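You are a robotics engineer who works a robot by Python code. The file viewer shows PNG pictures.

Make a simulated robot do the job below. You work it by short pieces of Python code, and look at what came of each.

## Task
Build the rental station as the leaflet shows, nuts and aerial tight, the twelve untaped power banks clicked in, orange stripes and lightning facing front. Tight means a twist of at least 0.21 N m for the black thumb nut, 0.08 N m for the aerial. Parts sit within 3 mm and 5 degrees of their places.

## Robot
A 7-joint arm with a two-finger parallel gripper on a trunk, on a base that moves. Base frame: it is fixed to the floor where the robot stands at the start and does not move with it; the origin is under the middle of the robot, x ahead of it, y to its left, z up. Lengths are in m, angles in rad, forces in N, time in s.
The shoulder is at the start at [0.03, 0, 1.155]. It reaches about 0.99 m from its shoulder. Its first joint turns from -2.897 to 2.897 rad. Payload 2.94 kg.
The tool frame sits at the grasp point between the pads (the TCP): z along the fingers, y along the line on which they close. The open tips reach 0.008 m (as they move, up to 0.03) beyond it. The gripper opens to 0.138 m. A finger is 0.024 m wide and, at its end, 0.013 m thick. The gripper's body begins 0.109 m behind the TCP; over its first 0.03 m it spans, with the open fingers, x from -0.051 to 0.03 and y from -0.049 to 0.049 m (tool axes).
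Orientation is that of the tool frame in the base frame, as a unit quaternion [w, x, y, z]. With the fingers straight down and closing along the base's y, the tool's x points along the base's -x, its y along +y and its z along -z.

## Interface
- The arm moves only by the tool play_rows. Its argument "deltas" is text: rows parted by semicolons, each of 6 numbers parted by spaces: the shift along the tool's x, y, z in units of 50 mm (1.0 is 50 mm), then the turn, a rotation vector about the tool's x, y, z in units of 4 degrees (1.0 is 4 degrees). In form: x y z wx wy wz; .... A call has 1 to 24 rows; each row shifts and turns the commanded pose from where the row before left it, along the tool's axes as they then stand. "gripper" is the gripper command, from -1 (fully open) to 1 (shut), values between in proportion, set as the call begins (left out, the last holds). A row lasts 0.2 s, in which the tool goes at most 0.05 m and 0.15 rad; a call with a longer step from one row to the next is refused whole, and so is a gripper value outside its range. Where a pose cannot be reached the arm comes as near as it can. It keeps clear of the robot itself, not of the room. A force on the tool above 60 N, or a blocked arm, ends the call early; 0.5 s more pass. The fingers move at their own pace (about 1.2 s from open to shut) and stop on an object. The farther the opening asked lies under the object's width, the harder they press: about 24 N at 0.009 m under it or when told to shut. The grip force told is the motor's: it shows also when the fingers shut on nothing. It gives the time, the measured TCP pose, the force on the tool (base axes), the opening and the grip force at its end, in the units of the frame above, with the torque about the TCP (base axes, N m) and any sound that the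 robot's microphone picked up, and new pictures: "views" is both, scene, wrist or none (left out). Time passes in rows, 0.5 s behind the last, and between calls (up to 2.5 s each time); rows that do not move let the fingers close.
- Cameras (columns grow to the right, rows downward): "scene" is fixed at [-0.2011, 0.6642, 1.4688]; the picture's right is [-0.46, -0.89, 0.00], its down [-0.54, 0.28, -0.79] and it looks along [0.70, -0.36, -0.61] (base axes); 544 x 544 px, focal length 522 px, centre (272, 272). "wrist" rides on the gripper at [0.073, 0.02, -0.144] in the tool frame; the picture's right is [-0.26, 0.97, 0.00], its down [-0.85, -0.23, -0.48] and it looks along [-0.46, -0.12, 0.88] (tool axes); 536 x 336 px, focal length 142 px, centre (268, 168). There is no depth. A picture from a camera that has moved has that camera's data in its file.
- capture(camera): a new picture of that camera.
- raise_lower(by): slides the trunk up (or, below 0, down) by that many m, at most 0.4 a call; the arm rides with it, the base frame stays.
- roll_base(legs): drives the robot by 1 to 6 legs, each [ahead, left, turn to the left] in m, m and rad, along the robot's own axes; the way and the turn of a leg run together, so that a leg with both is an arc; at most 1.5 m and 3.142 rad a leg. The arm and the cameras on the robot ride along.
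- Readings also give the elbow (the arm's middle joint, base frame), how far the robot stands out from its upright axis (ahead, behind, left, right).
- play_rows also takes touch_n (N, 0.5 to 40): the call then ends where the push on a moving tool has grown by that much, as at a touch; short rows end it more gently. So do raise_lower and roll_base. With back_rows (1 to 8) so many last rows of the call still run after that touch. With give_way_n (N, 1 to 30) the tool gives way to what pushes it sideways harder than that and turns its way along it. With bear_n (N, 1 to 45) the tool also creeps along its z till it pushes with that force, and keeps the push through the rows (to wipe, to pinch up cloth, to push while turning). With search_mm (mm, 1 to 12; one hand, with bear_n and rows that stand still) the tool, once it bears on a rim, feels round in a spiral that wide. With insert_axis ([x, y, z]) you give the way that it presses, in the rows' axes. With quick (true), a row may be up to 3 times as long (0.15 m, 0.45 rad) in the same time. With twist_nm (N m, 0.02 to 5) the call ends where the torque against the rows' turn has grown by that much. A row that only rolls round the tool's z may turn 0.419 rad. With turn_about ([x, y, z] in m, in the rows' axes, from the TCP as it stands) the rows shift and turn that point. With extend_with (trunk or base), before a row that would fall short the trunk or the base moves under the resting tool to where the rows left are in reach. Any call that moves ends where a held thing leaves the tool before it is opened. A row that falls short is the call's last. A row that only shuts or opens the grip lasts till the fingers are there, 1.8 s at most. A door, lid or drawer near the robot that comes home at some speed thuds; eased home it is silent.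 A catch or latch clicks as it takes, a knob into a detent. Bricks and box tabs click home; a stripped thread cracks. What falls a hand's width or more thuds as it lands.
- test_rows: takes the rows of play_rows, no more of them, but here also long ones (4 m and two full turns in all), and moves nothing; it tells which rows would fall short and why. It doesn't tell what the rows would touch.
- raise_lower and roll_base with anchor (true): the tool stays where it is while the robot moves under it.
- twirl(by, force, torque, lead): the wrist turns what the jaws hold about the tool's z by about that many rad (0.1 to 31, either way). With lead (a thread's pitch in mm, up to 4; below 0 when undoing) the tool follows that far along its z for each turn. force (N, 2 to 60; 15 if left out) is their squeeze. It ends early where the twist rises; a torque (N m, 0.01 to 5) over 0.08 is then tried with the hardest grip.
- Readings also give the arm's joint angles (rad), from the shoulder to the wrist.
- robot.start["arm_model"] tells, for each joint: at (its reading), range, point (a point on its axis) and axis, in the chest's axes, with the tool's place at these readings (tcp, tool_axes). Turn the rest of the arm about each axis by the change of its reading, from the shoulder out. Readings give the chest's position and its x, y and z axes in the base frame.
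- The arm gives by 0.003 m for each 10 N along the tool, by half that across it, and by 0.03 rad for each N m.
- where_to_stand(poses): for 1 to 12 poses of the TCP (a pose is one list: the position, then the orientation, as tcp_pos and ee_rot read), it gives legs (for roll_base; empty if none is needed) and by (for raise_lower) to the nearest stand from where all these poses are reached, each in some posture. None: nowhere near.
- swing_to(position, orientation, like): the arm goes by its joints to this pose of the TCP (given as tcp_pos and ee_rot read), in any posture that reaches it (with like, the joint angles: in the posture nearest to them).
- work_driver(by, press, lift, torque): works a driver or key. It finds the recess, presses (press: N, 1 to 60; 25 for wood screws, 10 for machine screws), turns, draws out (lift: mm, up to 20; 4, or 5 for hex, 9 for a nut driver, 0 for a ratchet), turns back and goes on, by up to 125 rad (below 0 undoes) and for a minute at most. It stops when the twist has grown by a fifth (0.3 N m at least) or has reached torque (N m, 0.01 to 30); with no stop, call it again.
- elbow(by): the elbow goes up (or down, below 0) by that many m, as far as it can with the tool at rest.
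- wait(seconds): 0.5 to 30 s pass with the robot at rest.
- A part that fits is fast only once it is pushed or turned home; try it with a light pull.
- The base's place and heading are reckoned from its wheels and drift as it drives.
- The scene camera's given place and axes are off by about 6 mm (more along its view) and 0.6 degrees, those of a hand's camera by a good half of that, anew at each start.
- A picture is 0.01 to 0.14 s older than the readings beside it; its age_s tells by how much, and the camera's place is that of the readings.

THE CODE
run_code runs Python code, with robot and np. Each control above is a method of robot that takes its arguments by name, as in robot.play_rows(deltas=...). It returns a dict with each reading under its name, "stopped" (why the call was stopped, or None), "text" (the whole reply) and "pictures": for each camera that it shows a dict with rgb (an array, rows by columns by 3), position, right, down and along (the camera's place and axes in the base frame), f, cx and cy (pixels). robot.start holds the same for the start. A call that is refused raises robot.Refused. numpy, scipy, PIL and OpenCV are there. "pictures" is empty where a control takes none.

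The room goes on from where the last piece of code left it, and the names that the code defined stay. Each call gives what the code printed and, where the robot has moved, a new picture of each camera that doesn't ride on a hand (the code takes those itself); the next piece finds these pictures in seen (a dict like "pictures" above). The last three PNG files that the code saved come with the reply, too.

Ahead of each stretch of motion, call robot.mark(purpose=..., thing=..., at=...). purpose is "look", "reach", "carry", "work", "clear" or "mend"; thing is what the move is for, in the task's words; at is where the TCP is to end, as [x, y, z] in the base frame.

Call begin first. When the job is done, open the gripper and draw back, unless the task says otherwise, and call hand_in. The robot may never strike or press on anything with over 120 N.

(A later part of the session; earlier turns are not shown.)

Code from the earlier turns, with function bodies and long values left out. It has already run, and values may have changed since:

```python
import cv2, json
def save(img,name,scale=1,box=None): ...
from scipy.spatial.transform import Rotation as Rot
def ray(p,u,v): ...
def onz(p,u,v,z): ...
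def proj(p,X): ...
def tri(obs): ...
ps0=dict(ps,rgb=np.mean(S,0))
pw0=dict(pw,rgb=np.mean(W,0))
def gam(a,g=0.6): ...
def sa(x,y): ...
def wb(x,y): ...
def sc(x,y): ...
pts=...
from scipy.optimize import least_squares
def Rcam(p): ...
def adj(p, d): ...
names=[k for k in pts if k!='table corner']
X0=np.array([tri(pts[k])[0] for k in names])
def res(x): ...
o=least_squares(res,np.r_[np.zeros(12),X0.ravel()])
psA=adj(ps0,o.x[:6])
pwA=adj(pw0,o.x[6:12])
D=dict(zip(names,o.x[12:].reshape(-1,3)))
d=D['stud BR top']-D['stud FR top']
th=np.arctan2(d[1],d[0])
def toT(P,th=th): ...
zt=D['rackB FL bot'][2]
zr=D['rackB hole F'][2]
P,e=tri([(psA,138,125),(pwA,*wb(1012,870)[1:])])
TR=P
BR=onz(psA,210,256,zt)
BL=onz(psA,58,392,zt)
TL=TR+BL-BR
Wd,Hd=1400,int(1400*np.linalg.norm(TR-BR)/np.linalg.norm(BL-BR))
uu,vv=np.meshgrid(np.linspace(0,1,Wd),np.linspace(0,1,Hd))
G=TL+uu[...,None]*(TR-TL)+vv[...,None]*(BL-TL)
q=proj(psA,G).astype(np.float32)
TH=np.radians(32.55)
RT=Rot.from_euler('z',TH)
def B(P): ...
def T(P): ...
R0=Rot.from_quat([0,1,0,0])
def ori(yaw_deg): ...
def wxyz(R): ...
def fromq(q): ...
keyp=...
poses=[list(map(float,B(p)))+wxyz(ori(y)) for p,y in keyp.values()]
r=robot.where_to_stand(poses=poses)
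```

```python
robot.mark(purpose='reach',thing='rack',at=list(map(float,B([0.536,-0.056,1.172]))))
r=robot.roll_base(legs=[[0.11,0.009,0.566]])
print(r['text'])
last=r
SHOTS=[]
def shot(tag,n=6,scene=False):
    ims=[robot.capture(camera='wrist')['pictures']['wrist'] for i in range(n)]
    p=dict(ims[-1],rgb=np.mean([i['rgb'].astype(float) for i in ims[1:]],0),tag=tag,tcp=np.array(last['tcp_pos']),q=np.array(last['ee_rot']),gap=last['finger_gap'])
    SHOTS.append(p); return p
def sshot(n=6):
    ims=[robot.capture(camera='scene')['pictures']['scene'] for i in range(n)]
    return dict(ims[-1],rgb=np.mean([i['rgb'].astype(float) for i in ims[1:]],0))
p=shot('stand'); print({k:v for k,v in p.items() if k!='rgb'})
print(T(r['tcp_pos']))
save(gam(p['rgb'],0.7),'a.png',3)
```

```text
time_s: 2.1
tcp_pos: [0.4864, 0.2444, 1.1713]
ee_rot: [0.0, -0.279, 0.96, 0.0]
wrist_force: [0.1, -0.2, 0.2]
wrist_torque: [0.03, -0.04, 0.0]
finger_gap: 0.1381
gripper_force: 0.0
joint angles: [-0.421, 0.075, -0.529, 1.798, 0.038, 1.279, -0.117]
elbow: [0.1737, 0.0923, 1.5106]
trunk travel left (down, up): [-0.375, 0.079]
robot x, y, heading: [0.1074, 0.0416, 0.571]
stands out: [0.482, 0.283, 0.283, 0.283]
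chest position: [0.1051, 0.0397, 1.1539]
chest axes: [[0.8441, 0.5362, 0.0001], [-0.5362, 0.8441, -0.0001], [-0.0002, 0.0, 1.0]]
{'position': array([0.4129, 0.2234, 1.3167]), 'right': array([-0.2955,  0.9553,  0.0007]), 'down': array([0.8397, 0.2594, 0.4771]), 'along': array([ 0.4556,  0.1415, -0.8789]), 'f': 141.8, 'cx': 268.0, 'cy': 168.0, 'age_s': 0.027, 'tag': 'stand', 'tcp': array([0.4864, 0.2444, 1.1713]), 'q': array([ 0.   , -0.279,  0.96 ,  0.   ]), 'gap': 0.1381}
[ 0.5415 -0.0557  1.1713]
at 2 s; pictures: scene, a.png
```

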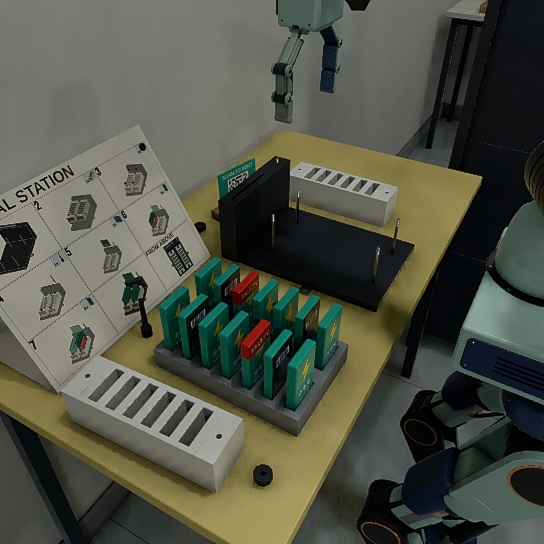

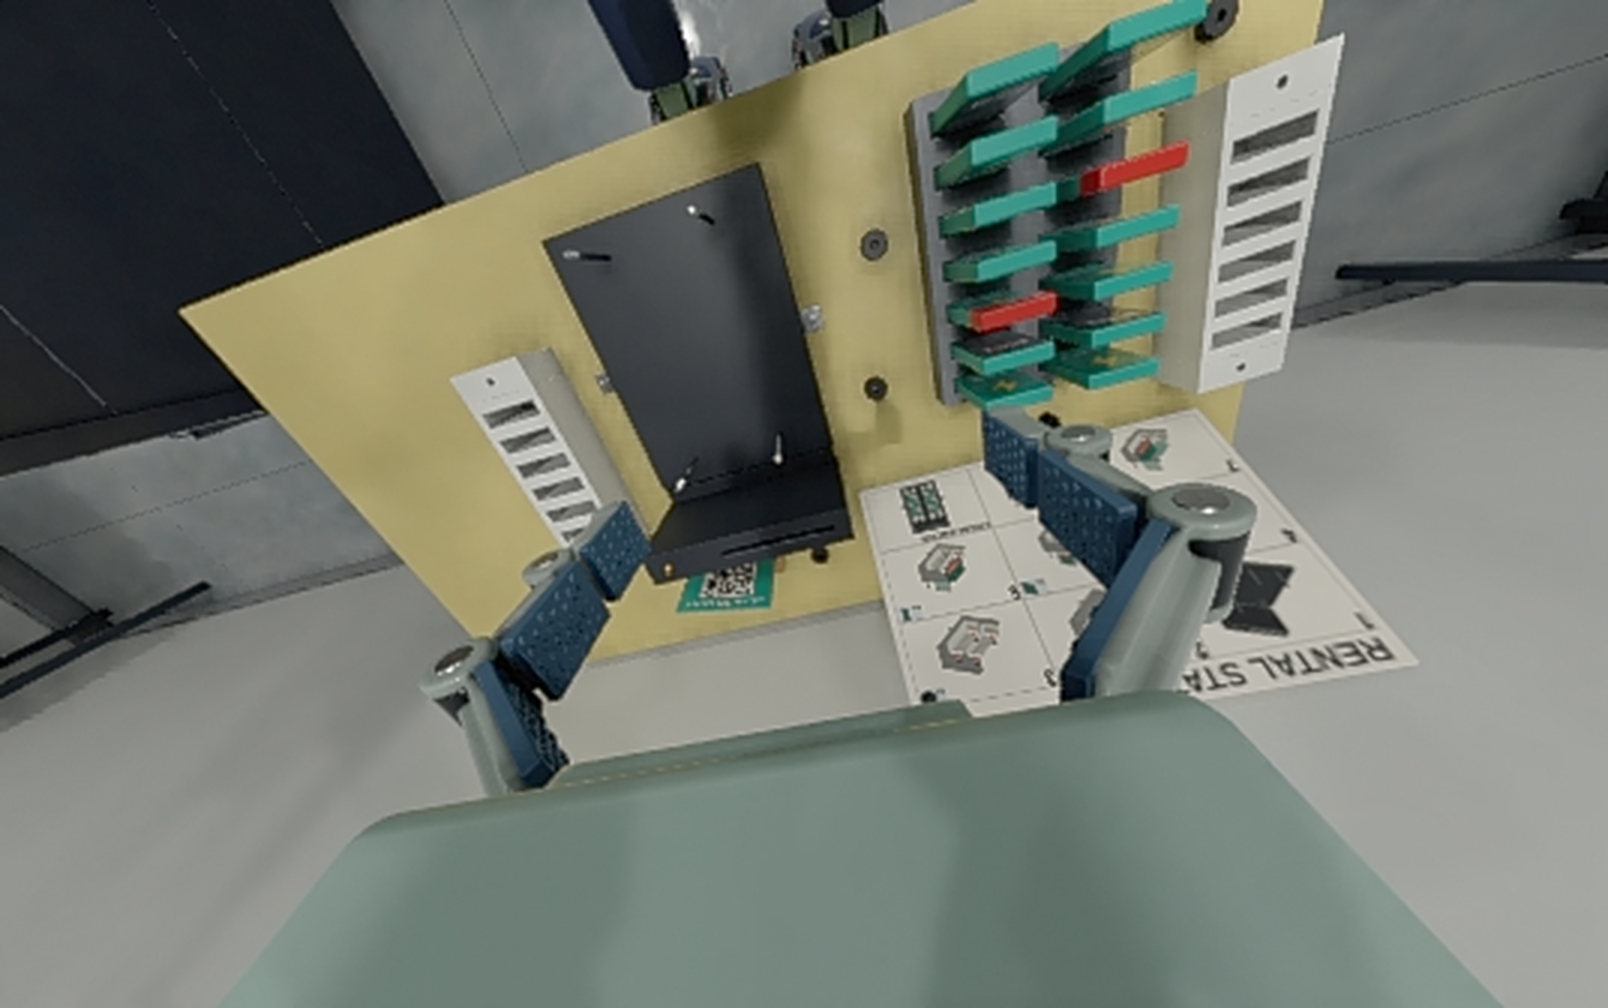

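```python
src='''
import numpy as np, cv2
from PIL import Image
from scipy.spatial.transform import Rotation as Rot
from scipy.optimize import least_squares
from scipy.ndimage import map_coordinates
PV={};PM={};PS={}
def par(n,v,s,force=False):
    if force or n not in PV: PV[n]=float(v);PM[n]=float(v);PS[n]=float(s)
def rv(w): return cv2.Rodrigues(np.array(w,float))[0]
def rz(a): c,s=np.cos(a),np.sin(a); return np.array([[c,-s,0],[s,c,0],[0,0,1.]])
RTm=rz(TH)
VIEWS={}
def addview(name,p,kind,sp=0.0008,sr=0.002):
    R=RTm.T@Rcam(p); c=RTm.T@np.array(p['position'])
    im=np.asarray(p['rgb'],np.float32)
    VIEWS[name]=dict(R=R,c=c,f=p['f'],cx=p['cx'],cy=p['cy'],im=im,kind=kind,gap=p.get('gap'),objs=[],occ=[],meas=[],clicks=[],p=p)
    if kind=='w':
        for i in range(6): par(f'{name}.{i}',0,(sp if i<3 else sr),True)
    return VIEWS[name]
for i in range(6):
    par(f'he{i}',0,0.003 if i<3 else 0.006); par(f'sc{i}',0,0.008 if i<3 else 0.012)
def cam(name,P=None):
    P=P or PV; V=VIEWS[name]
    if V['kind']=='w':
        d=np.array([P[f'{name}.{i}'] for i in range(6)]);h=np.array([P[f'he{i}'] for i in range(6)])
        R=rv(d[3:])@V['R']; c=V['c']+d[:3]
    else:
        h=np.array([P[f'sc{i}'] for i in range(6)]);R=V['R'];c=V['c']
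    return R@rv(h[3:]), c+R@h[:3]
def pj(name,X,P=None,C=None):
    V=VIEWS[name];R,c=C or cam(name,P); Y=(np.asarray(X,float)-c)@R
    z=np.maximum(Y[...,2],1e-3)
    return np.stack([V['cx']+V['f']*Y[...,0]/z,V['cy']+V['f']*Y[...,1]/z],-1)
def vray(name,u,v):
    V=VIEWS[name];R,c=cam(name);d=R@np.array([(u-V['cx'])/V['f'],(v-V['cy'])/V['f'],1]);return c,d/np.linalg.norm(d)
def vz(name,u,v,z,ax=2):
    c,d=vray(name,u,v);return c+d*(z-c[ax])/d[ax]
def vtri(obs):
    A=np.zeros((3,3));b=np.zeros(3);rs=[]
    for n,u,v in obs:
        o,d=vray(n,u,v);M=np.eye(3)-np.outer(d,d);A+=M;b+=M@o;rs.append((o,M))
    X=np.linalg.solve(A,b)
    return X,[round(float(np.linalg.norm(M@(X-o))),4) for o,M in rs]
def rect(x0,x1,y0,y1,z,sh=0.12):
    c=np.array([[x0,y0,z],[x1,y0,z],[x1,y1,z],[x0,y1,z]]);return [(c[i],c[(i+1)%4]) for i in range(4)]
def boxe(x0,x1,y0,y1,z0,z1,bottom=True):
    e=rect(x0,x1,y0,y1,z1)+(rect(x0,x1,y0,y1,z0) if bottom else [])
    return e+[(np.array([x,y,z0]),np.array([x,y,z1])) for x in (x0,x1) for y in (y0,y1)]
def circ(x,y,z,r,n=12):
    out=[]
    for a in np.arange(n)*2*np.pi/n:
        m=np.array([x+r*np.cos(a),y+r*np.sin(a),z]);t=np.array([-np.sin(a),np.cos(a),0])*1e-4;out.append((m-t,m+t))
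    return out
OBJ={}
# an object: fn(P,campos)-> (R,t,segments in own frame,boxes in own frame)
def segs(o,P,c):
    R,t,e,b=OBJ[o](P,c);E=np.array(e,float);return E@R.T+t
def hidden(c,X,objs,eps=0.0012):
    h=np.zeros(len(X),bool)
    for o in objs:
        R,t,e,bs=OBJ[o](PV,c);c0=(c-t)@R;D=(X-t)@R-c0;D=np.where(np.abs(D)<1e-9,1e-9,D)
        for b in bs:
            lo=np.array(b[0::2])+eps*0.5;hi=np.array(b[1::2])-eps*0.5
            t1=(lo-c0)/D;t2=(hi-c0)/D;tn=np.minimum(t1,t2).max(1);tf=np.maximum(t1,t2).min(1)
            h|=(tn<tf)&(tn>0)&(tn<1)
    return h
BODY=np.array([[72,336],[112,278],[128,269],[178,261],[186,252],[322,231],[326,236],[388,228],[402,231],[502,336]],np.float32)
def gmask(V):
    m=np.zeros(V['im'].shape[:2],np.uint8)
    if V['kind']=='w':
        cv2.fillPoly(m,[BODY.astype(np.int32)],1)
        for poly in V.get('polys',[]): cv2.fillPoly(m,[np.array(poly,np.int32)],1)
        if V.get('gap') is not None and 'fingerpolys' in globals():
            for poly in fingerpolys(V): cv2.fillPoly(m,[np.array(poly,np.int32)],1)
        m=cv2.dilate(m,np.ones((5,5),np.uint8))
    else:
        for poly in V.get('polys',[]): cv2.fillPoly(m,[np.array(poly,np.int32)],1)
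    return m>0
def measure(name,rng=3.0,step=3.0,thr=5.0):
    V=VIEWS[name];C=cam(name);c=C[1];V['meas']=[];m=gmask(V);H,W=m.shape
    im=V['im']
    for o in V['objs']:
        E=segs(o,PV,c);idx=[];ts=[]
        q=pj(name,E,C=C);L=np.linalg.norm(q[:,1]-q[:,0],axis=1);L3=np.linalg.norm(E[:,1]-E[:,0],axis=1)
        front=(((E-c)@C[0])[...,2]>0.02).all(1)
        for i in range(len(E)):
            if not front[i]: continue
            if L3[i]<5e-4: idx.append(i);ts.append(0.5)
            elif L[i]>5:
                n=int(min(40,max(1,(L[i]-4)/step)));mg=min(0.45,2.5/L[i])
                for t in (np.linspace(mg,1-mg,n) if n>1 else [0.5]): idx.append(i);ts.append(t)
        if not idx: continue
        idx=np.array(idx);ts=np.array(ts);X=E[idx,0]+(E[idx,1]-E[idx,0])*ts[:,None]
        u=pj(name,X,C=C);d=q[idx,1]-q[idx,0];d/=np.linalg.norm(d,axis=1)[:,None]+1e-12;nr=np.stack([-d[:,1],d[:,0]],1)
        ok=(u[:,0]>3)&(u[:,0]<W-3)&(u[:,1]>3)&(u[:,1]<H-3)&~hidden(c,X,V['objs']+V['occ'])
        ok[ok]&=~m[u[ok,1].astype(int),u[ok,0].astype(int)]
        idx,ts,u,d,nr=idx[ok],ts[ok],u[ok],d[ok],nr[ok]
        if not len(idx): continue
        s=np.arange(-rng-1,rng+1.01,0.25);tw=np.where(L3[idx]<5e-4,0.3,1.0)[:,None,None]
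        prof=0
        for k in (-1,0,1):
            G=u[:,None]+s[None,:,None]*nr[:,None]+k*tw*d[:,None]-0.5
            prof=prof+np.stack([map_coordinates(im[...,ch],[G[...,1],G[...,0]],order=1,mode='nearest') for ch in range(3)],-1)/3
        gv=prof[:,4:]-prof[:,:-4];g=np.linalg.norm(gv,axis=-1)/1.73;s2=s[2:-2]
        k=np.argmax(g*np.exp(-0.5*(s2/(rng*0.8))**2),1);off=np.zeros(len(k));good=np.zeros(len(k),bool);gs=np.zeros(len(k))
        for j in range(len(k)):
            kk=k[j]
            while 0<kk<len(s2)-1 and max(g[j,kk-1],g[j,kk+1])>g[j,kk]: kk+=1 if g[j,kk+1]>g[j,kk-1] else -1
            if kk<=1 or kk>=len(s2)-2 or g[j,kk]<thr: continue
            a,b=max(0,kk-5),min(len(s2),kk+6);gg=gv[j,a:b]@gv[j,kk]/(gv[j,kk]@gv[j,kk]);w=np.maximum(gg-0.45,0)
            off[j]=(w*s2[a:b]).sum()/w.sum();good[j]=True;gs[j]=g[j,kk]
        if good.any(): V['meas'].append((o,idx[good],ts[good],(u+off[:,None]*nr)[good],nr[good],np.clip(gs[good]/20,0.4,1)))
def vres(name,P,sig=0.35):
    V=VIEWS[name];C=cam(name,P);r=[]
    for o,idx,ts,m,nr,w in V['meas']:
        E=segs(o,P,C[1]);X=E[idx,0]+(E[idx,1]-E[idx,0])*ts[:,None]
        r.append(((pj(name,X,C=C)-m)*nr).sum(1)*w/sig)
    for fn,u,v,s in V['clicks']: r.append((pj(name,fn(P),C=C)-[u,v])/s)
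    return np.concatenate(r) if r else np.zeros(0)
class Spy(dict):
    def __getitem__(s,k): s.used.add(k); return dict.__getitem__(s,k)
def solve(views,free=None,fixed=(),iters=4,cs=1.5,verbose=False,ew=0.5):
    dep={}
    for n in views:
        sp=Spy(PV);sp.used=set();vres(n,sp);dep[n]=sp.used
    names=[k for k in PV if any(k in dep[n] for n in views) and (free is None or any(k.startswith(f) for f in free)) and not any(k.startswith(f) for f in fixed)]
    ix={k:i for i,k in enumerate(names)};S=np.array([PS[k] for k in names])
    for it in range(iters):
        H=np.diag(1/S**2);g=np.array([(PV[k]-PM[k]) for k in names])/S**2
        for n in views:
            r=vres(n,PV)
            if not len(r): continue
            ks=[k for k in dep[n] if k in ix];J=np.zeros((len(r),len(ks)))
            for j,k in enumerate(ks):
                P=dict(PV);P[k]+=1e-5;J[:,j]=(vres(n,P)-r)/1e-5
            w=ew**2/(1+(r/cs)**2);nc=2*len(VIEWS[n]['clicks'])
            if nc: w[-nc:]=1/(1+(r[-nc:]/4)**2)
            I=[ix[k] for k in ks];H[np.ix_(I,I)]+=J.T@(J*w[:,None]);g[I]+=J.T@(w*r)
        dx=-np.linalg.solve(H,g)
        for k,d in zip(names,dx): PV[k]+=float(d)
    global SD
    SD=dict(zip(names,np.sqrt(np.diag(np.linalg.inv(H)))))
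    if verbose:
        print({n:(len(vres(n,PV)),round(float(np.median(np.abs(vres(n,PV)))*0.35),2)) for n in views})
def fit(views,rngs=(3,2,1.5),free=None,fixed=(),keep=()):
    for i,g in enumerate(rngs):
        for n in views: measure(n,g)
        solve(list(views)+list(keep),free,fixed,iters=3,cs=max(1.2,g),verbose=(i==len(rngs)-1))
def show(*pre):
    print(' '.join(f"{k}={PV[k]*1000:.1f}({SD.get(k,0)*1000:.1f})" for k in PV if any(k.startswith(p) for p in pre)))
def draw(name,fn,box=None,scale=3,g=0.7,objs=None,pts=None,meas=True,lines=True,grid=False):
    V=VIEWS[name];H,W=V['im'].shape[:2];box=box or (0,0,W,H);C=cam(name)
    im=Image.fromarray(gam(V['im'],g).astype(np.uint8)).crop(box);im=np.array(im.resize((int(im.width*scale),int(im.height*scale)),Image.BICUBIC))
    f=lambda u:tuple(int(round(x*16)) for x in np.clip((np.array(u)-box[:2])*scale-0.5,-9000,9000))
    if lines:
      for o in (V['objs'] if objs is None else objs):
        E=segs(o,PV,C[1])
        for a,b in E:
            n=1 if np.linalg.norm(b-a)<5e-4 else 12
            X=a+(b-a)*np.linspace(0,1,n+1)[:,None];h=hidden(C[1],(X[1:]+X[:-1])/2,V['objs']+V['occ']);u=pj(name,X,C=C)
            for i in range(n):
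                if h[i] or ((X[i]-C[1])@C[0])[2]<0.02: continue
                if n==1: cv2.circle(im,f(u[0]),16,(255,0,255),-1,cv2.LINE_AA,4)
                else: cv2.line(im,f(u[i]),f(u[i+1]),(255,0,255),1,cv2.LINE_AA,4)
    if meas:
        for o,idx,ts,m,nr,w in V['meas']:
            for u in m: cv2.circle(im,f(u),20,(0,0,255),-1,cv2.LINE_AA,4)
    if pts is not None:
        for u in pj(name,np.array(pts),C=C): cv2.circle(im,f(u),40,(255,0,0),-1,cv2.LINE_AA,4)
    Image.fromarray(im).save(fn)
'''
open('fitlib.py','w').write(src); exec(src)
for n,v,s in [('zt',0.803,.01),('st.x',0.513,.01),('st.y',-0.167,.01),('st.a',0,.02),('d.sx',0.1123,.002),('d.sy',0.056,.002),('d.hs',0.1035,.003),('d.hp',0.018,.003),('d.pw',0.112,.003),('d.pf',-0.143,.004),('d.w1',0.165,.01),('d.w2',0.205,.01),('d.hw',0.138,.005),('d.rs',0.003,.0003),
  ('d.slx',0.185,.01),('d.sly',0.035,.01),('d.sll',0.06,.01),('d.slw',0.0025,.002),('d.ax',0.185,.01),('d.ay',-0.09,.01),
  ('d.L',0.128,.004),('d.W',0.038,.003),('d.H',0.068,.003),('d.rh',0.004,.001),('d.p',0.029,.002),('d.bw',0.027,.002),('d.bt',0.0075,.002),
  ('rA.x',0.556,.01),('rA.y',0.355,.01),('rA.a',0.05,.03),('rB.x',0.5876,.01),('rB.y',-0.375,.01),('rB.a',0,.03)]: par(n,v,s)
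def station(P,c):
    R=rz(P['st.a']);t=np.array([P['st.x'],P['st.y'],P['zt']]);w=P['d.pw'];hp=P['d.hp'];hw=P['d.hw'];pf,w1,w2=P['d.pf'],P['d.w1'],P['d.w2'];A=lambda *a:np.array(a)
    e=[(A(pf,-w,hp),A(pf,w,hp)),(A(pf,-w,0),A(pf,w,0))]
    for y in (-w,w):
        e+=[(A(pf,y,hp),A(w1,y,hp)),(A(pf,y,0),A(w2,y,0)),(A(pf,y,0),A(pf,y,hp)),(A(w1,y,hp),A(w1,y,hw)),(A(w2,y,0),A(w2,y,hw))]
    e+=rect(w1,w2,-w,w,hw)
    return R,t,e,[(pf,w2,-w,w,0,hp),(w1,w2,-w,w,0,hw)]
OBJ['station']=station
def rack_local(P):
    L,W,H=P['d.L'],P['d.W'],P['d.H'];e=boxe(-L,L,-W,W,-H,0)
    for s in (-1,1): e+=circ(s*P['d.sx'],0,0,P['d.rh'],10)
    for i in range(6):
        x=(i-2.5)*P['d.p'];e+=rect(x-P['d.bt'],x+P['d.bt'],-P['d.bw'],P['d.bw'],0)
    return e,[(-L,L,-W,W,-H,0)]
def mkrack(n):
    def f(P,c): return (rz(P[n+'.a']),np.array([P[n+'.x'],P[n+'.y'],P['zt']+P['d.H']]),*rack_local(P))
    return f
OBJ['rA']=mkrack('rA');OBJ['rB']=mkrack('rB')
def stud(i,j,top=True):
    return lambda P: rz(P['st.a'])@np.array([i*P['d.sx'],j*P['d.sy'],P['d.hs'] if top else P['d.hp']])+[P['st.x'],P['st.y'],P['zt']]
addview('s0',ps0,'s');addview('w0',dict(pw0,gap=0.138),'w',0.003,0.004);addview('w1',SHOTS[0],'w')
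for i in range(6): PV[f'sc{i}']=o.x[i]
for n in VIEWS: VIEWS[n]['objs']=['station','rA','rB']
allst=[stud(i,j,t)(PV) for i in (-1,1) for j in (-1,1) for t in (0,1)]
draw('s0','a.png',(30,130,430,510),3,pts=allst);draw('w1','b.png',(130,0,470,220),4,pts=allst);draw('w1','c.png',(160,40,310,210),7,0.5,lines=False)
```

```text
at 2 s; pictures: a.png, b.png, c.png
```

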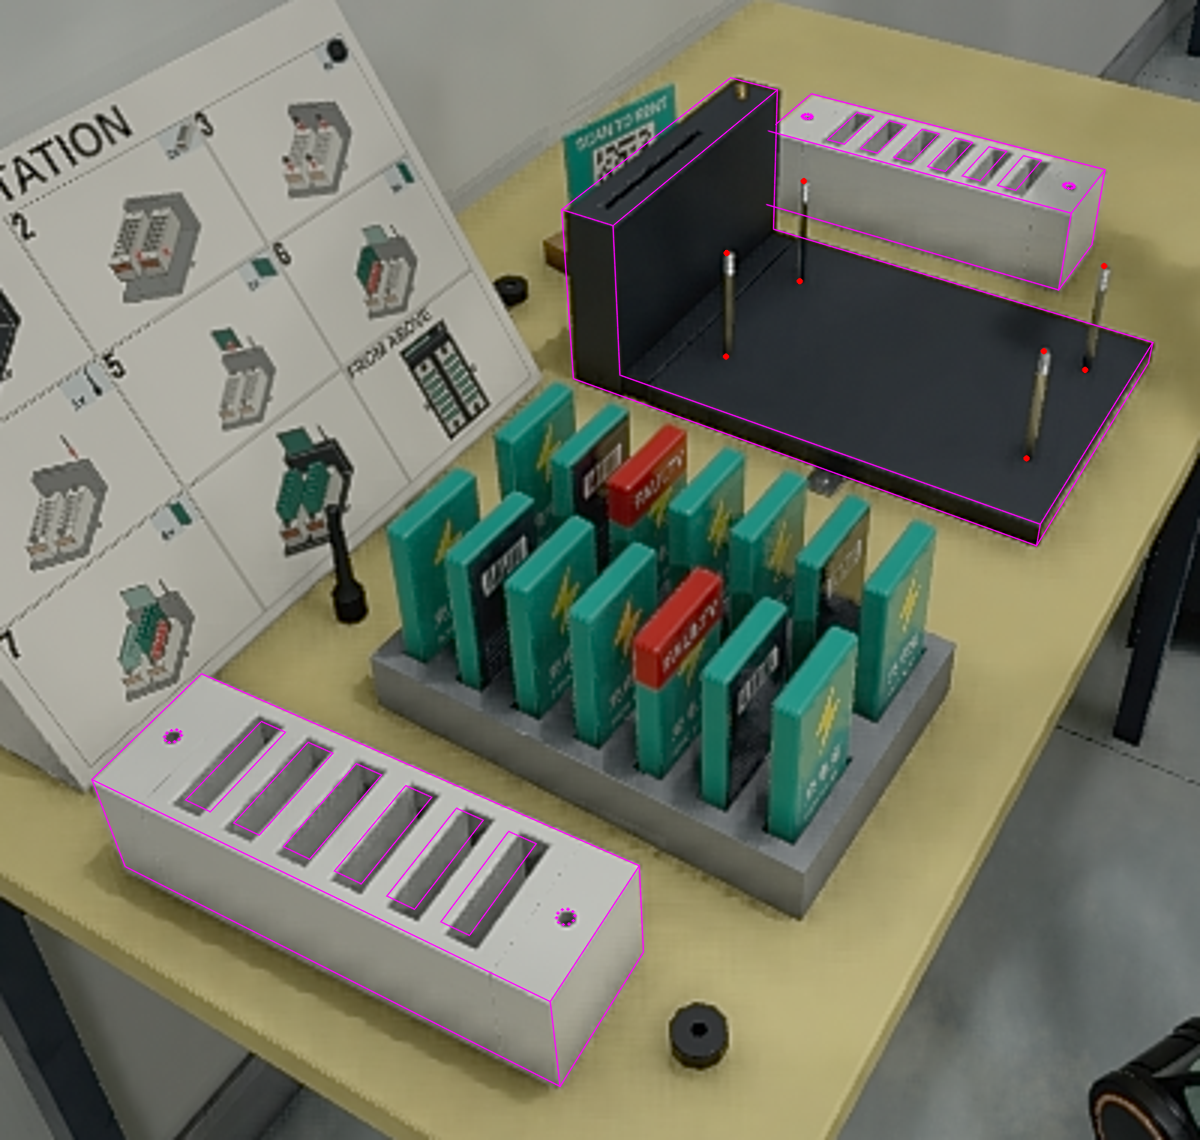

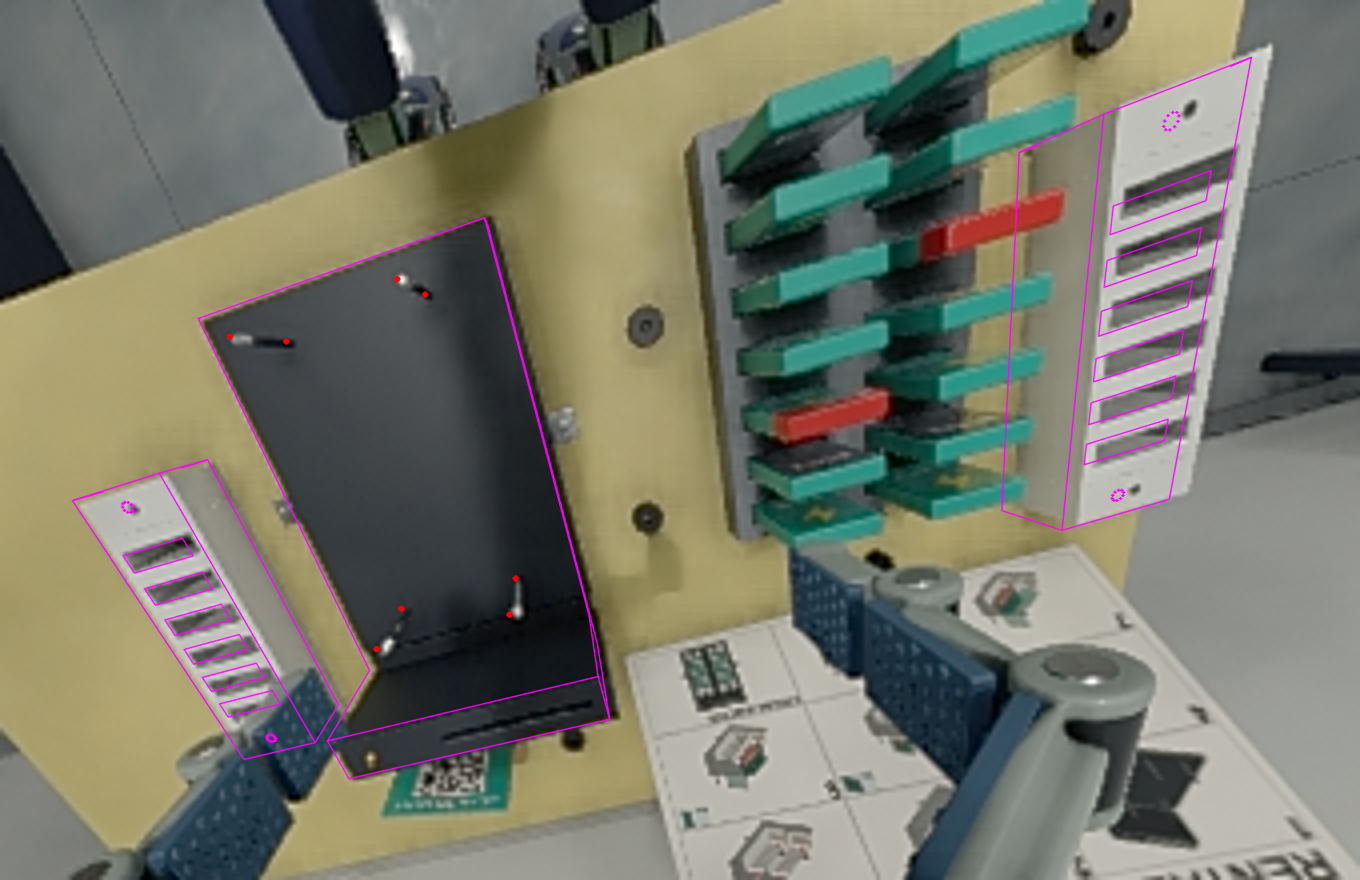

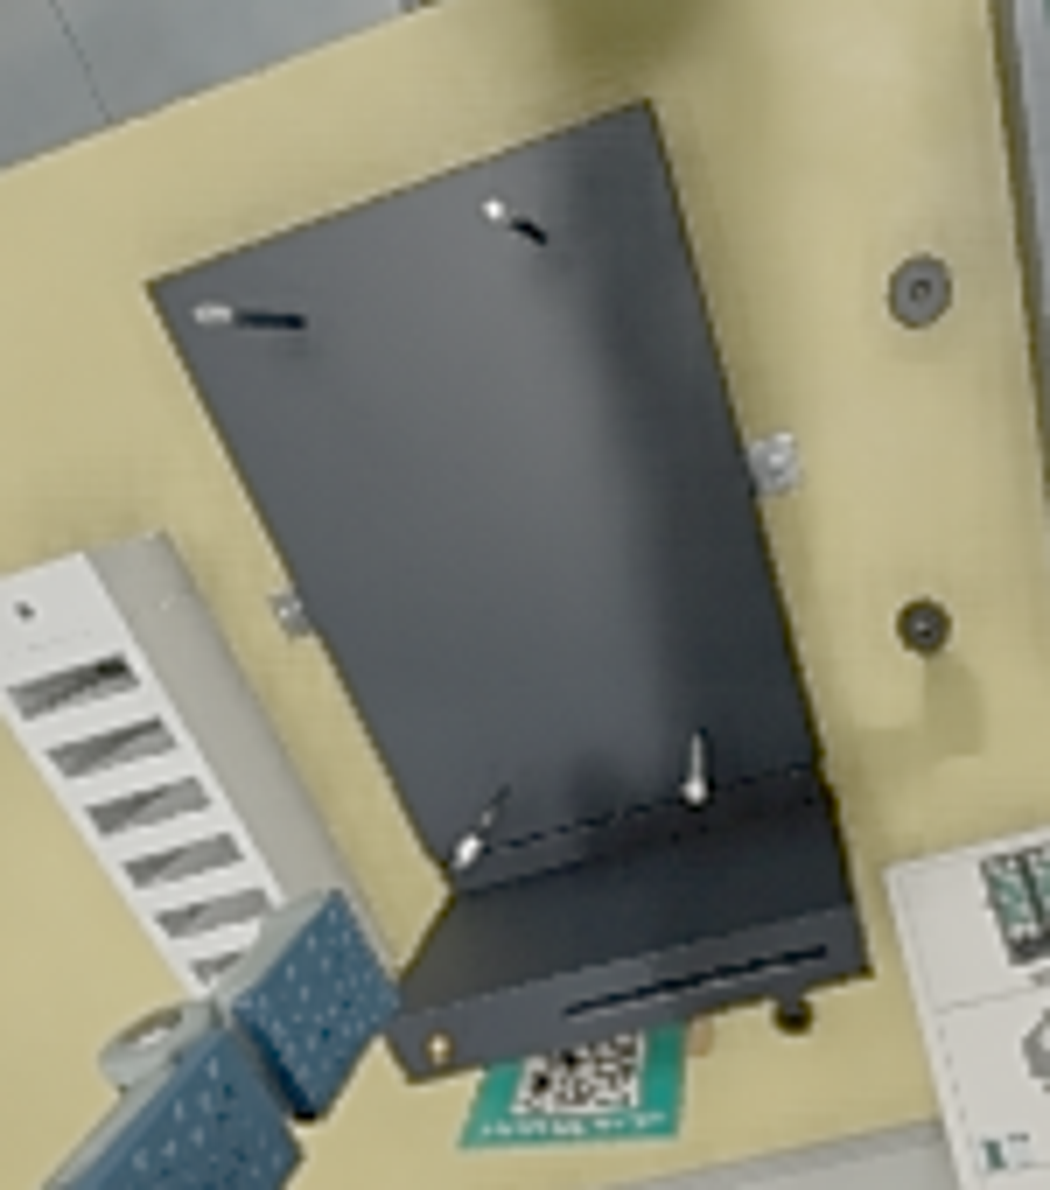

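```python
for n,v,s in [('tr.x',0.507,.01),('tr.y',0.168,.01),('tr.a',0.02,.03),('d.tL',0.136,.005),('d.tW',0.085,.005),('d.tH',0.038,.004),('d.tp',0.0372,.002),('d.ty',0.044,.004),('d.kw',0.029,.002),('d.kt',0.0065,.002),('d.kz',0.115,.01)]: par(n,v,s)
def tray(P,c):
    b=(-P['d.tL'],P['d.tL'],-P['d.tW'],P['d.tW'],0,P['d.tH'])
    return rz(P['tr.a']),np.array([P['tr.x'],P['tr.y'],P['zt']]),boxe(*b),[b]
OBJ['tray']=tray
def bankpos(P,row,i):
    n=f'k{row}{i}'
    return rz(P['tr.a'])@np.array([(i-3)*P['d.tp']+P[n+'.x'],(1 if row=='L' else -1)*P['d.ty']+P[n+'.y'],P['d.kz']])+[P['tr.x'],P['tr.y'],P['zt']]
FAULTY=['kL2','kR4']
def mkbank(row,i):
    n=f'k{row}{i}'
    par(n+'.x',0,0.0005);par(n+'.y',0,0.0005);par(n+'.a',0,0.01)
    def f(P,c):
        b=(-P['d.kt'],P['d.kt'],-P['d.kw'],P['d.kw'],P['d.tH']-P['d.kz'],0)
        return rz(P['tr.a']+P[n+'.a']),bankpos(P,row,i),(boxe(*b,bottom=False)),[b]
    OBJ[n]=f
for row in 'LR':
    for i in range(7): mkbank(row,i)
BANKS=[f'k{r}{i}' for r in 'LR' for i in range(7)]
def hole(n,s): return lambda P: rz(P[n+'.a'])@np.array([s*P['d.sx'],0,0])+[P[n+'.x'],P[n+'.y'],P['zt']+P['d.H']]
def clk(view,fn,x,y,box,scale,s=0.5): VIEWS[view]['clicks'].append((fn,box[0]+x/scale,box[1]+y/scale,s))
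def rc(n,sx,sy,top=1): return lambda P: rz(P[n+'.a'])@np.array([sx*P['d.L'],sy*P['d.W'],0])+[P[n+'.x'],P[n+'.y'],P['zt']+top*P['d.H']]
def tc(sx,sy,top=1): return lambda P: rz(P['tr.a'])@np.array([sx*P['d.tL'],sy*P['d.tW'],0])+[P['tr.x'],P['tr.y'],P['zt']+top*P['d.tH']]
def pc(sy): return lambda P: rz(P['st.a'])@np.array([P['d.pf'],sy*P['d.pw'],P['d.hp']])+[P['st.x'],P['st.y'],P['zt']]
for v in VIEWS.values(): v['clicks']=[]
b=(130,0)
for fn,x,y in [(hole('rA',-1),1189,108),(hole('rA',1),1135,489),(rc('rA',-1,1),1272,44),(hole('rB',-1),133,509),(rc('rB',-1,-1),79,501),(tc(-1,-1),695,135)]: clk('w1',fn,x,y,b,4)
b=(160,40)
for fn,x,y in [(stud(-1,1),491,208),(stud(-1,1,0),543,237),(stud(-1,-1),200,313),(stud(-1,-1,0),301,321),(stud(1,1),695,795),(stud(1,1,0),699,738),(stud(1,-1),462,858),(pc(1),648,98),(pc(-1),146,286)]: clk('w1',fn,x,y,b,7)
b=(50,240)
for fn,x,y in [(hole('rA',-1),676,785),(hole('rA',1),150,543),(rc('rA',-1,1),652,897),(rc('rA',-1,1,0),665,1010),(rc('rA',-1,-1),773,713),(rc('rA',1,1),45,605),(tc(-1,1),993,723),(tc(-1,1,0),990,785),(tc(-1,-1),1195,420),(tc(1,1),414,437)]: clk('s0',fn,x,y,b,4)
b=(190,130)
for fn,x,y in [(pc(1),935,880),(pc(-1),1122,572),(stud(-1,1),941,585),(stud(-1,-1),1043,448),(stud(1,-1),543,305),(stud(1,1),416,424),(stud(-1,1,0),915,762),(stud(-1,-1,0),1010,615),(stud(1,1,0),414,588),(stud(1,-1,0),537,466),(hole('rB',-1),985,312),(hole('rB',1),547,197)]: clk('s0',fn,x,y,b,5)
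b=(236,0)
for fn,x,y in [(pc(1),341,270),(pc(-1),131,505),(stud(-1,1),346,369),(stud(-1,-1),217,503),(stud(1,-1),404,688),(stud(-1,1,0),307,370),(hole('rB',-1),146,679),(hole('rB',1),307,808),(tc(-1,-1),540,55)]: clk('w0',fn,x,y,b,4)
solve(['s0','w0','w1'],iters=6,verbose=True)
print(vtri([('s0',50+1030/4,240+397/4),('w1',130+965/4,33/4)]))
show('he','sc','zt','st.','d.','rA','rB','tr','w0','w1')
for n in VIEWS: VIEWS[n]['objs']=['station','rA','rB','tray']+BANKS
draw('s0','a.png',(30,230,380,510),4);draw('w1','b.png',(130,0,470,220),4)
```

```text
{'s0': (44, 0.13), 'w0': (18, 0.09), 'w1': (30, 0.15)}
(array([0.3913, 0.1907, 0.9359]), [0.0044, 0.0044])
he0=-0.7(2.5) sc0=3.5(4.3) he1=0.2(2.5) sc1=2.2(3.9) he2=0.5(2.7) sc2=-5.9(4.8) he3=1.3(3.6) sc3=-9.6(2.6) he4=-4.1(3.7) sc4=6.1(4.0) he5=0.1(4.1) sc5=-5.8(3.4) zt=804.2(4.1) st.x=513.3(2.9) st.y=-166.2(2.9) st.a=4.0(4.9) d.sx=112.4(0.7) d.sy=55.8(0.5) d.hs=102.6(1.3) d.hp=18.3(1.2) d.pw=112.5(0.9) d.pf=-143.2(1.0) d.w1=165.0(0.0) d.w2=205.0(0.0) d.hw=138.0(0.0) d.rs=3.0(0.0) d.slx=185.0(0.0) d.sly=35.0(0.0) d.sll=60.0(0.0) d.slw=2.5(0.0) d.ax=185.0(0.0) d.ay=-90.0(0.0) d.L=127.0(0.9) d.W=38.6(0.5) d.H=68.2(1.1) d.rh=4.0(0.0) d.p=29.0(0.0) d.bw=27.0(0.0) d.bt=7.5(0.0) rA.x=553.1(3.1) rA.y=359.2(3.3) rA.a=59.0(5.2) rB.x=587.5(3.5) rB.y=-372.5(4.1) rB.a=7.3(9.0) w0.0=1.5(2.1) w0.1=1.8(2.1) w0.2=0.0(1.8) w0.3=1.1(3.3) w0.4=-1.5(3.4) w0.5=3.2(2.9) w1.0=-0.0(0.8) w1.1=-0.2(0.8) w1.2=-0.0(0.8) w1.3=-0.8(1.9) w1.4=0.4(1.9) w1.5=-1.0(1.8) tr.x=504.3(2.8) tr.y=169.9(2.8) tr.a=-11.4(5.6) d.tL=134.3(1.0) d.tW=86.8(0.7) d.tH=37.2(1.1) d.tp=37.2(0.0) d.ty=44.0(0.0) d.kw=29.0(0.0) d.kt=6.5(0.0) d.kz=115.0(0.0)
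at 2 s; pictures: a.png, b.png
```

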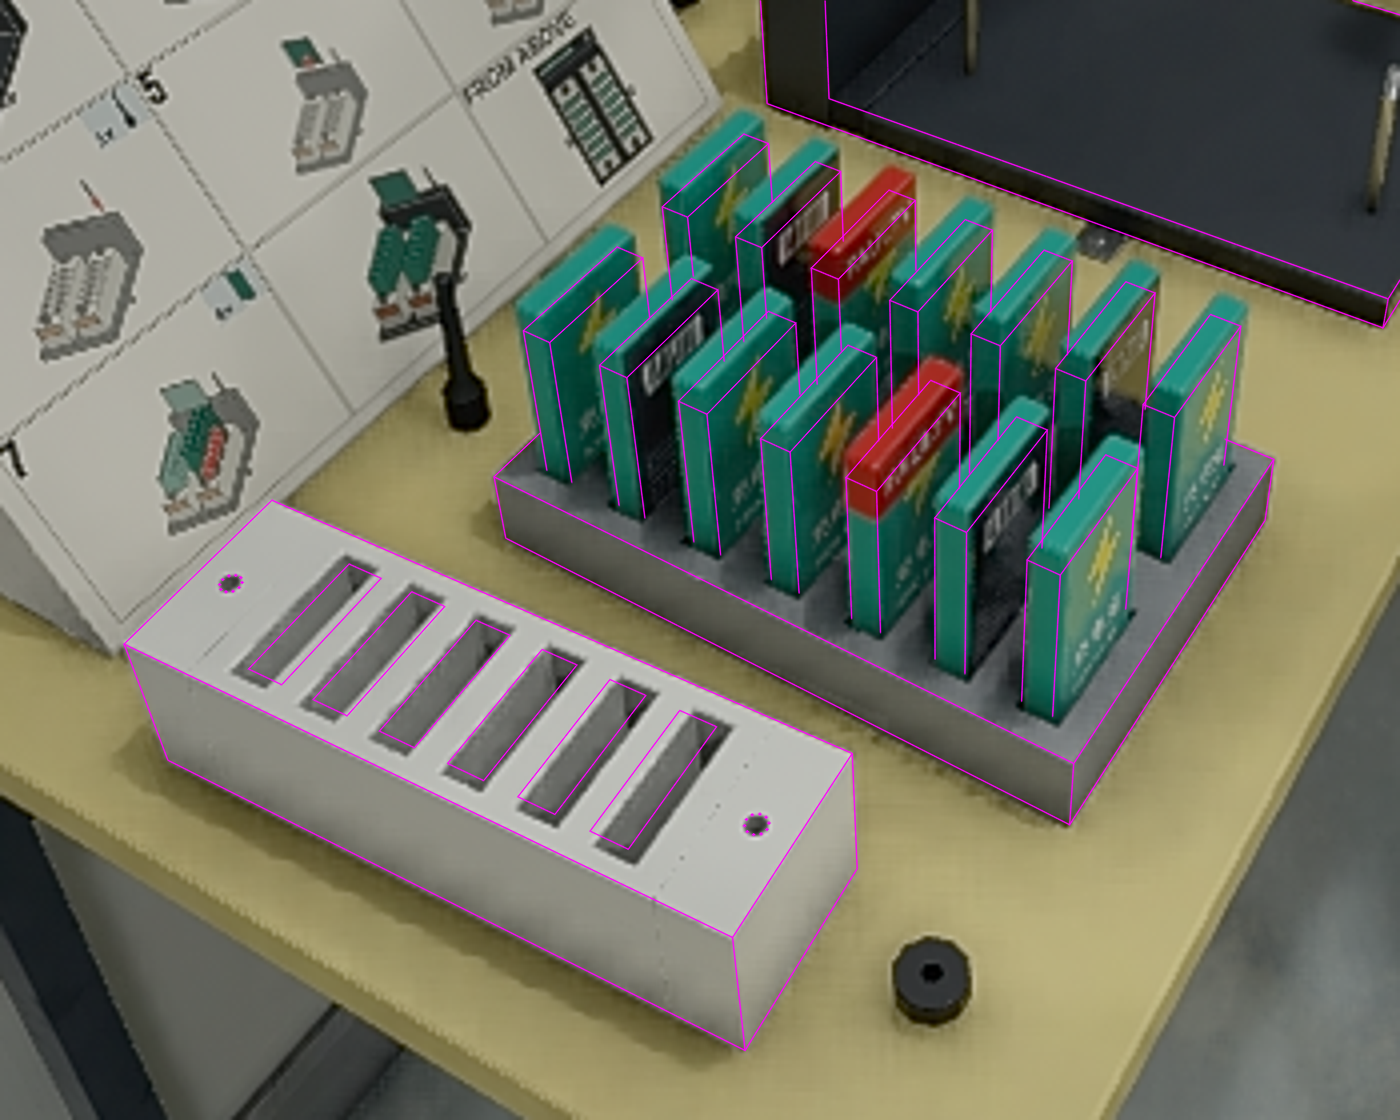

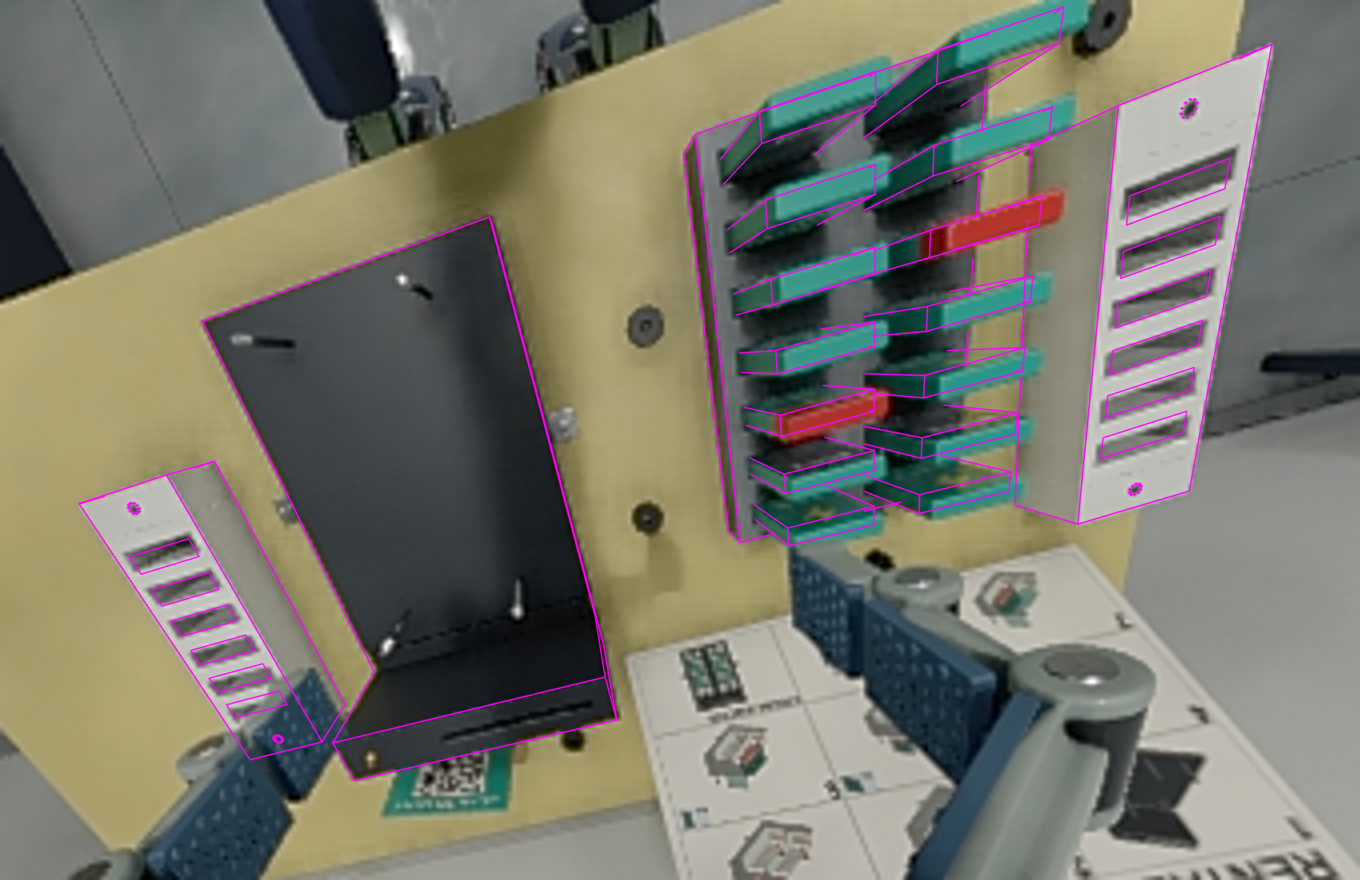

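```python
for k,v in [('d.kz',0.127),('d.p',0.0305),('d.bw',0.031),('d.bt',0.008),('d.kw',0.030),('d.kt',0.007)]: PV[k]=PM[k]=v
Rct=R0.as_matrix().T@Rcam(pw0); cct=np.array([0.073,0.02,-0.144])
def tipz(gap): return 0.008+0.022*np.sqrt(max(0,1-(gap/0.139)**2))**1.6
def tpj(X):
    Y=(np.asarray(X,float)-cct)@Rct; return np.stack([268+141.8*Y[...,0]/Y[...,2],168+141.8*Y[...,1]/Y[...,2]],-1)
def fingerpolys(V):
    g=V['gap']/2;t=tipz(V['gap']);out=[]
    for s in (-1,1):
        for pts_ in ([(x,s*y,z) for x in(-.013,.013) for y in (g,g+.015) for z in (t-.045,t+.002)],[(x,s*y,z) for x in(-.018,.018) for y in (g,g+.028) for z in (t-.085,t-.035)],
                     [(x,s*y,z) for x in(-.02,.02) for y,z in ((g,t-.07),(g+.032,t-.07),(0.02,-.115),(0.06,-.115))]):
            out.append(cv2.convexHull(tpj(pts_).astype(np.float32))[:,0])
    return out
for n in FAULTY:
    f0=OBJ[n]
    OBJ[n]=(lambda f0: lambda P,c:(lambda R,t,e,b:(R,t,e[:0]+[(np.array([0,0,-.05]),np.array([0,0,-.0505]))],[(-.009,.009,-.032,.032,-.09,.002)]))(*f0(P,c)))(f0)
fit(['s0','w0','w1'])
show('he','sc','zt','st.','d.','rA','rB','tr','w0','w1')
VIEWS['w1']['im_']=VIEWS['w1']['im'];m=gmask(VIEWS['w1']);VIEWS['w1']['im']=VIEWS['w1']['im']*np.where(m,0.5,1)[...,None]
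draw('s0','a.png',(30,130,430,510),3);draw('w1','b.png',(100,0,480,280),3.5);VIEWS['w1']['im']=VIEWS['w1']['im_']
```

```text
{'s0': (1537, 0.11), 'w0': (732, 0.13), 'w1': (975, 0.12)}
he0=-1.7(2.4) sc0=2.8(3.7) he1=-0.3(2.5) sc1=1.6(3.1) he2=0.4(2.6) sc2=-6.2(4.3) he3=1.4(2.1) sc3=-9.8(0.7) he4=-0.9(2.7) sc4=6.2(3.5) he5=0.7(3.9) sc5=-5.6(2.8) zt=804.9(3.9) st.x=513.1(2.6) st.y=-164.5(2.7) st.a=5.4(4.4) d.sx=112.3(0.6) d.sy=55.6(0.5) d.hs=103.4(0.8) d.hp=17.6(0.4) d.pw=113.6(0.7) d.pf=-143.8(0.9) d.w1=164.5(1.1) d.w2=204.1(1.2) d.hw=137.9(0.9) d.rs=3.0(0.0) d.slx=185.0(0.0) d.sly=35.0(0.0) d.sll=60.0(0.0) d.slw=2.5(0.0) d.ax=185.0(0.0) d.ay=-90.0(0.0) d.L=127.0(0.7) d.W=38.8(0.2) d.H=68.8(0.4) d.rh=3.7(0.2) d.p=30.8(0.2) d.bw=30.6(0.3) d.bt=8.1(0.1) rA.x=553.1(2.8) rA.y=360.1(3.0) rA.a=58.0(4.4) rB.x=587.6(3.2) rB.y=-369.7(3.5) rB.a=8.2(5.0) w0.0=1.5(1.8) w0.1=2.9(1.8) w0.2=-0.0(1.0) w0.3=-0.2(2.2) w0.4=-2.0(2.4) w0.5=7.8(1.9) w1.0=-0.0(0.8) w1.1=-0.3(0.8) w1.2=-0.0(0.8) w1.3=-0.2(1.8) w1.4=0.6(1.8) w1.5=-2.1(1.8) tr.x=504.3(2.5) tr.y=171.1(2.5) tr.a=-13.6(4.4) d.tL=134.3(0.8) d.tW=87.5(0.5) d.tH=38.5(0.4) d.tp=37.8(0.2) d.ty=44.7(0.3) d.kw=28.7(0.2) d.kt=6.9(0.1) d.kz=128.2(0.8)
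at 2 s; pictures: a.png, b.png
```

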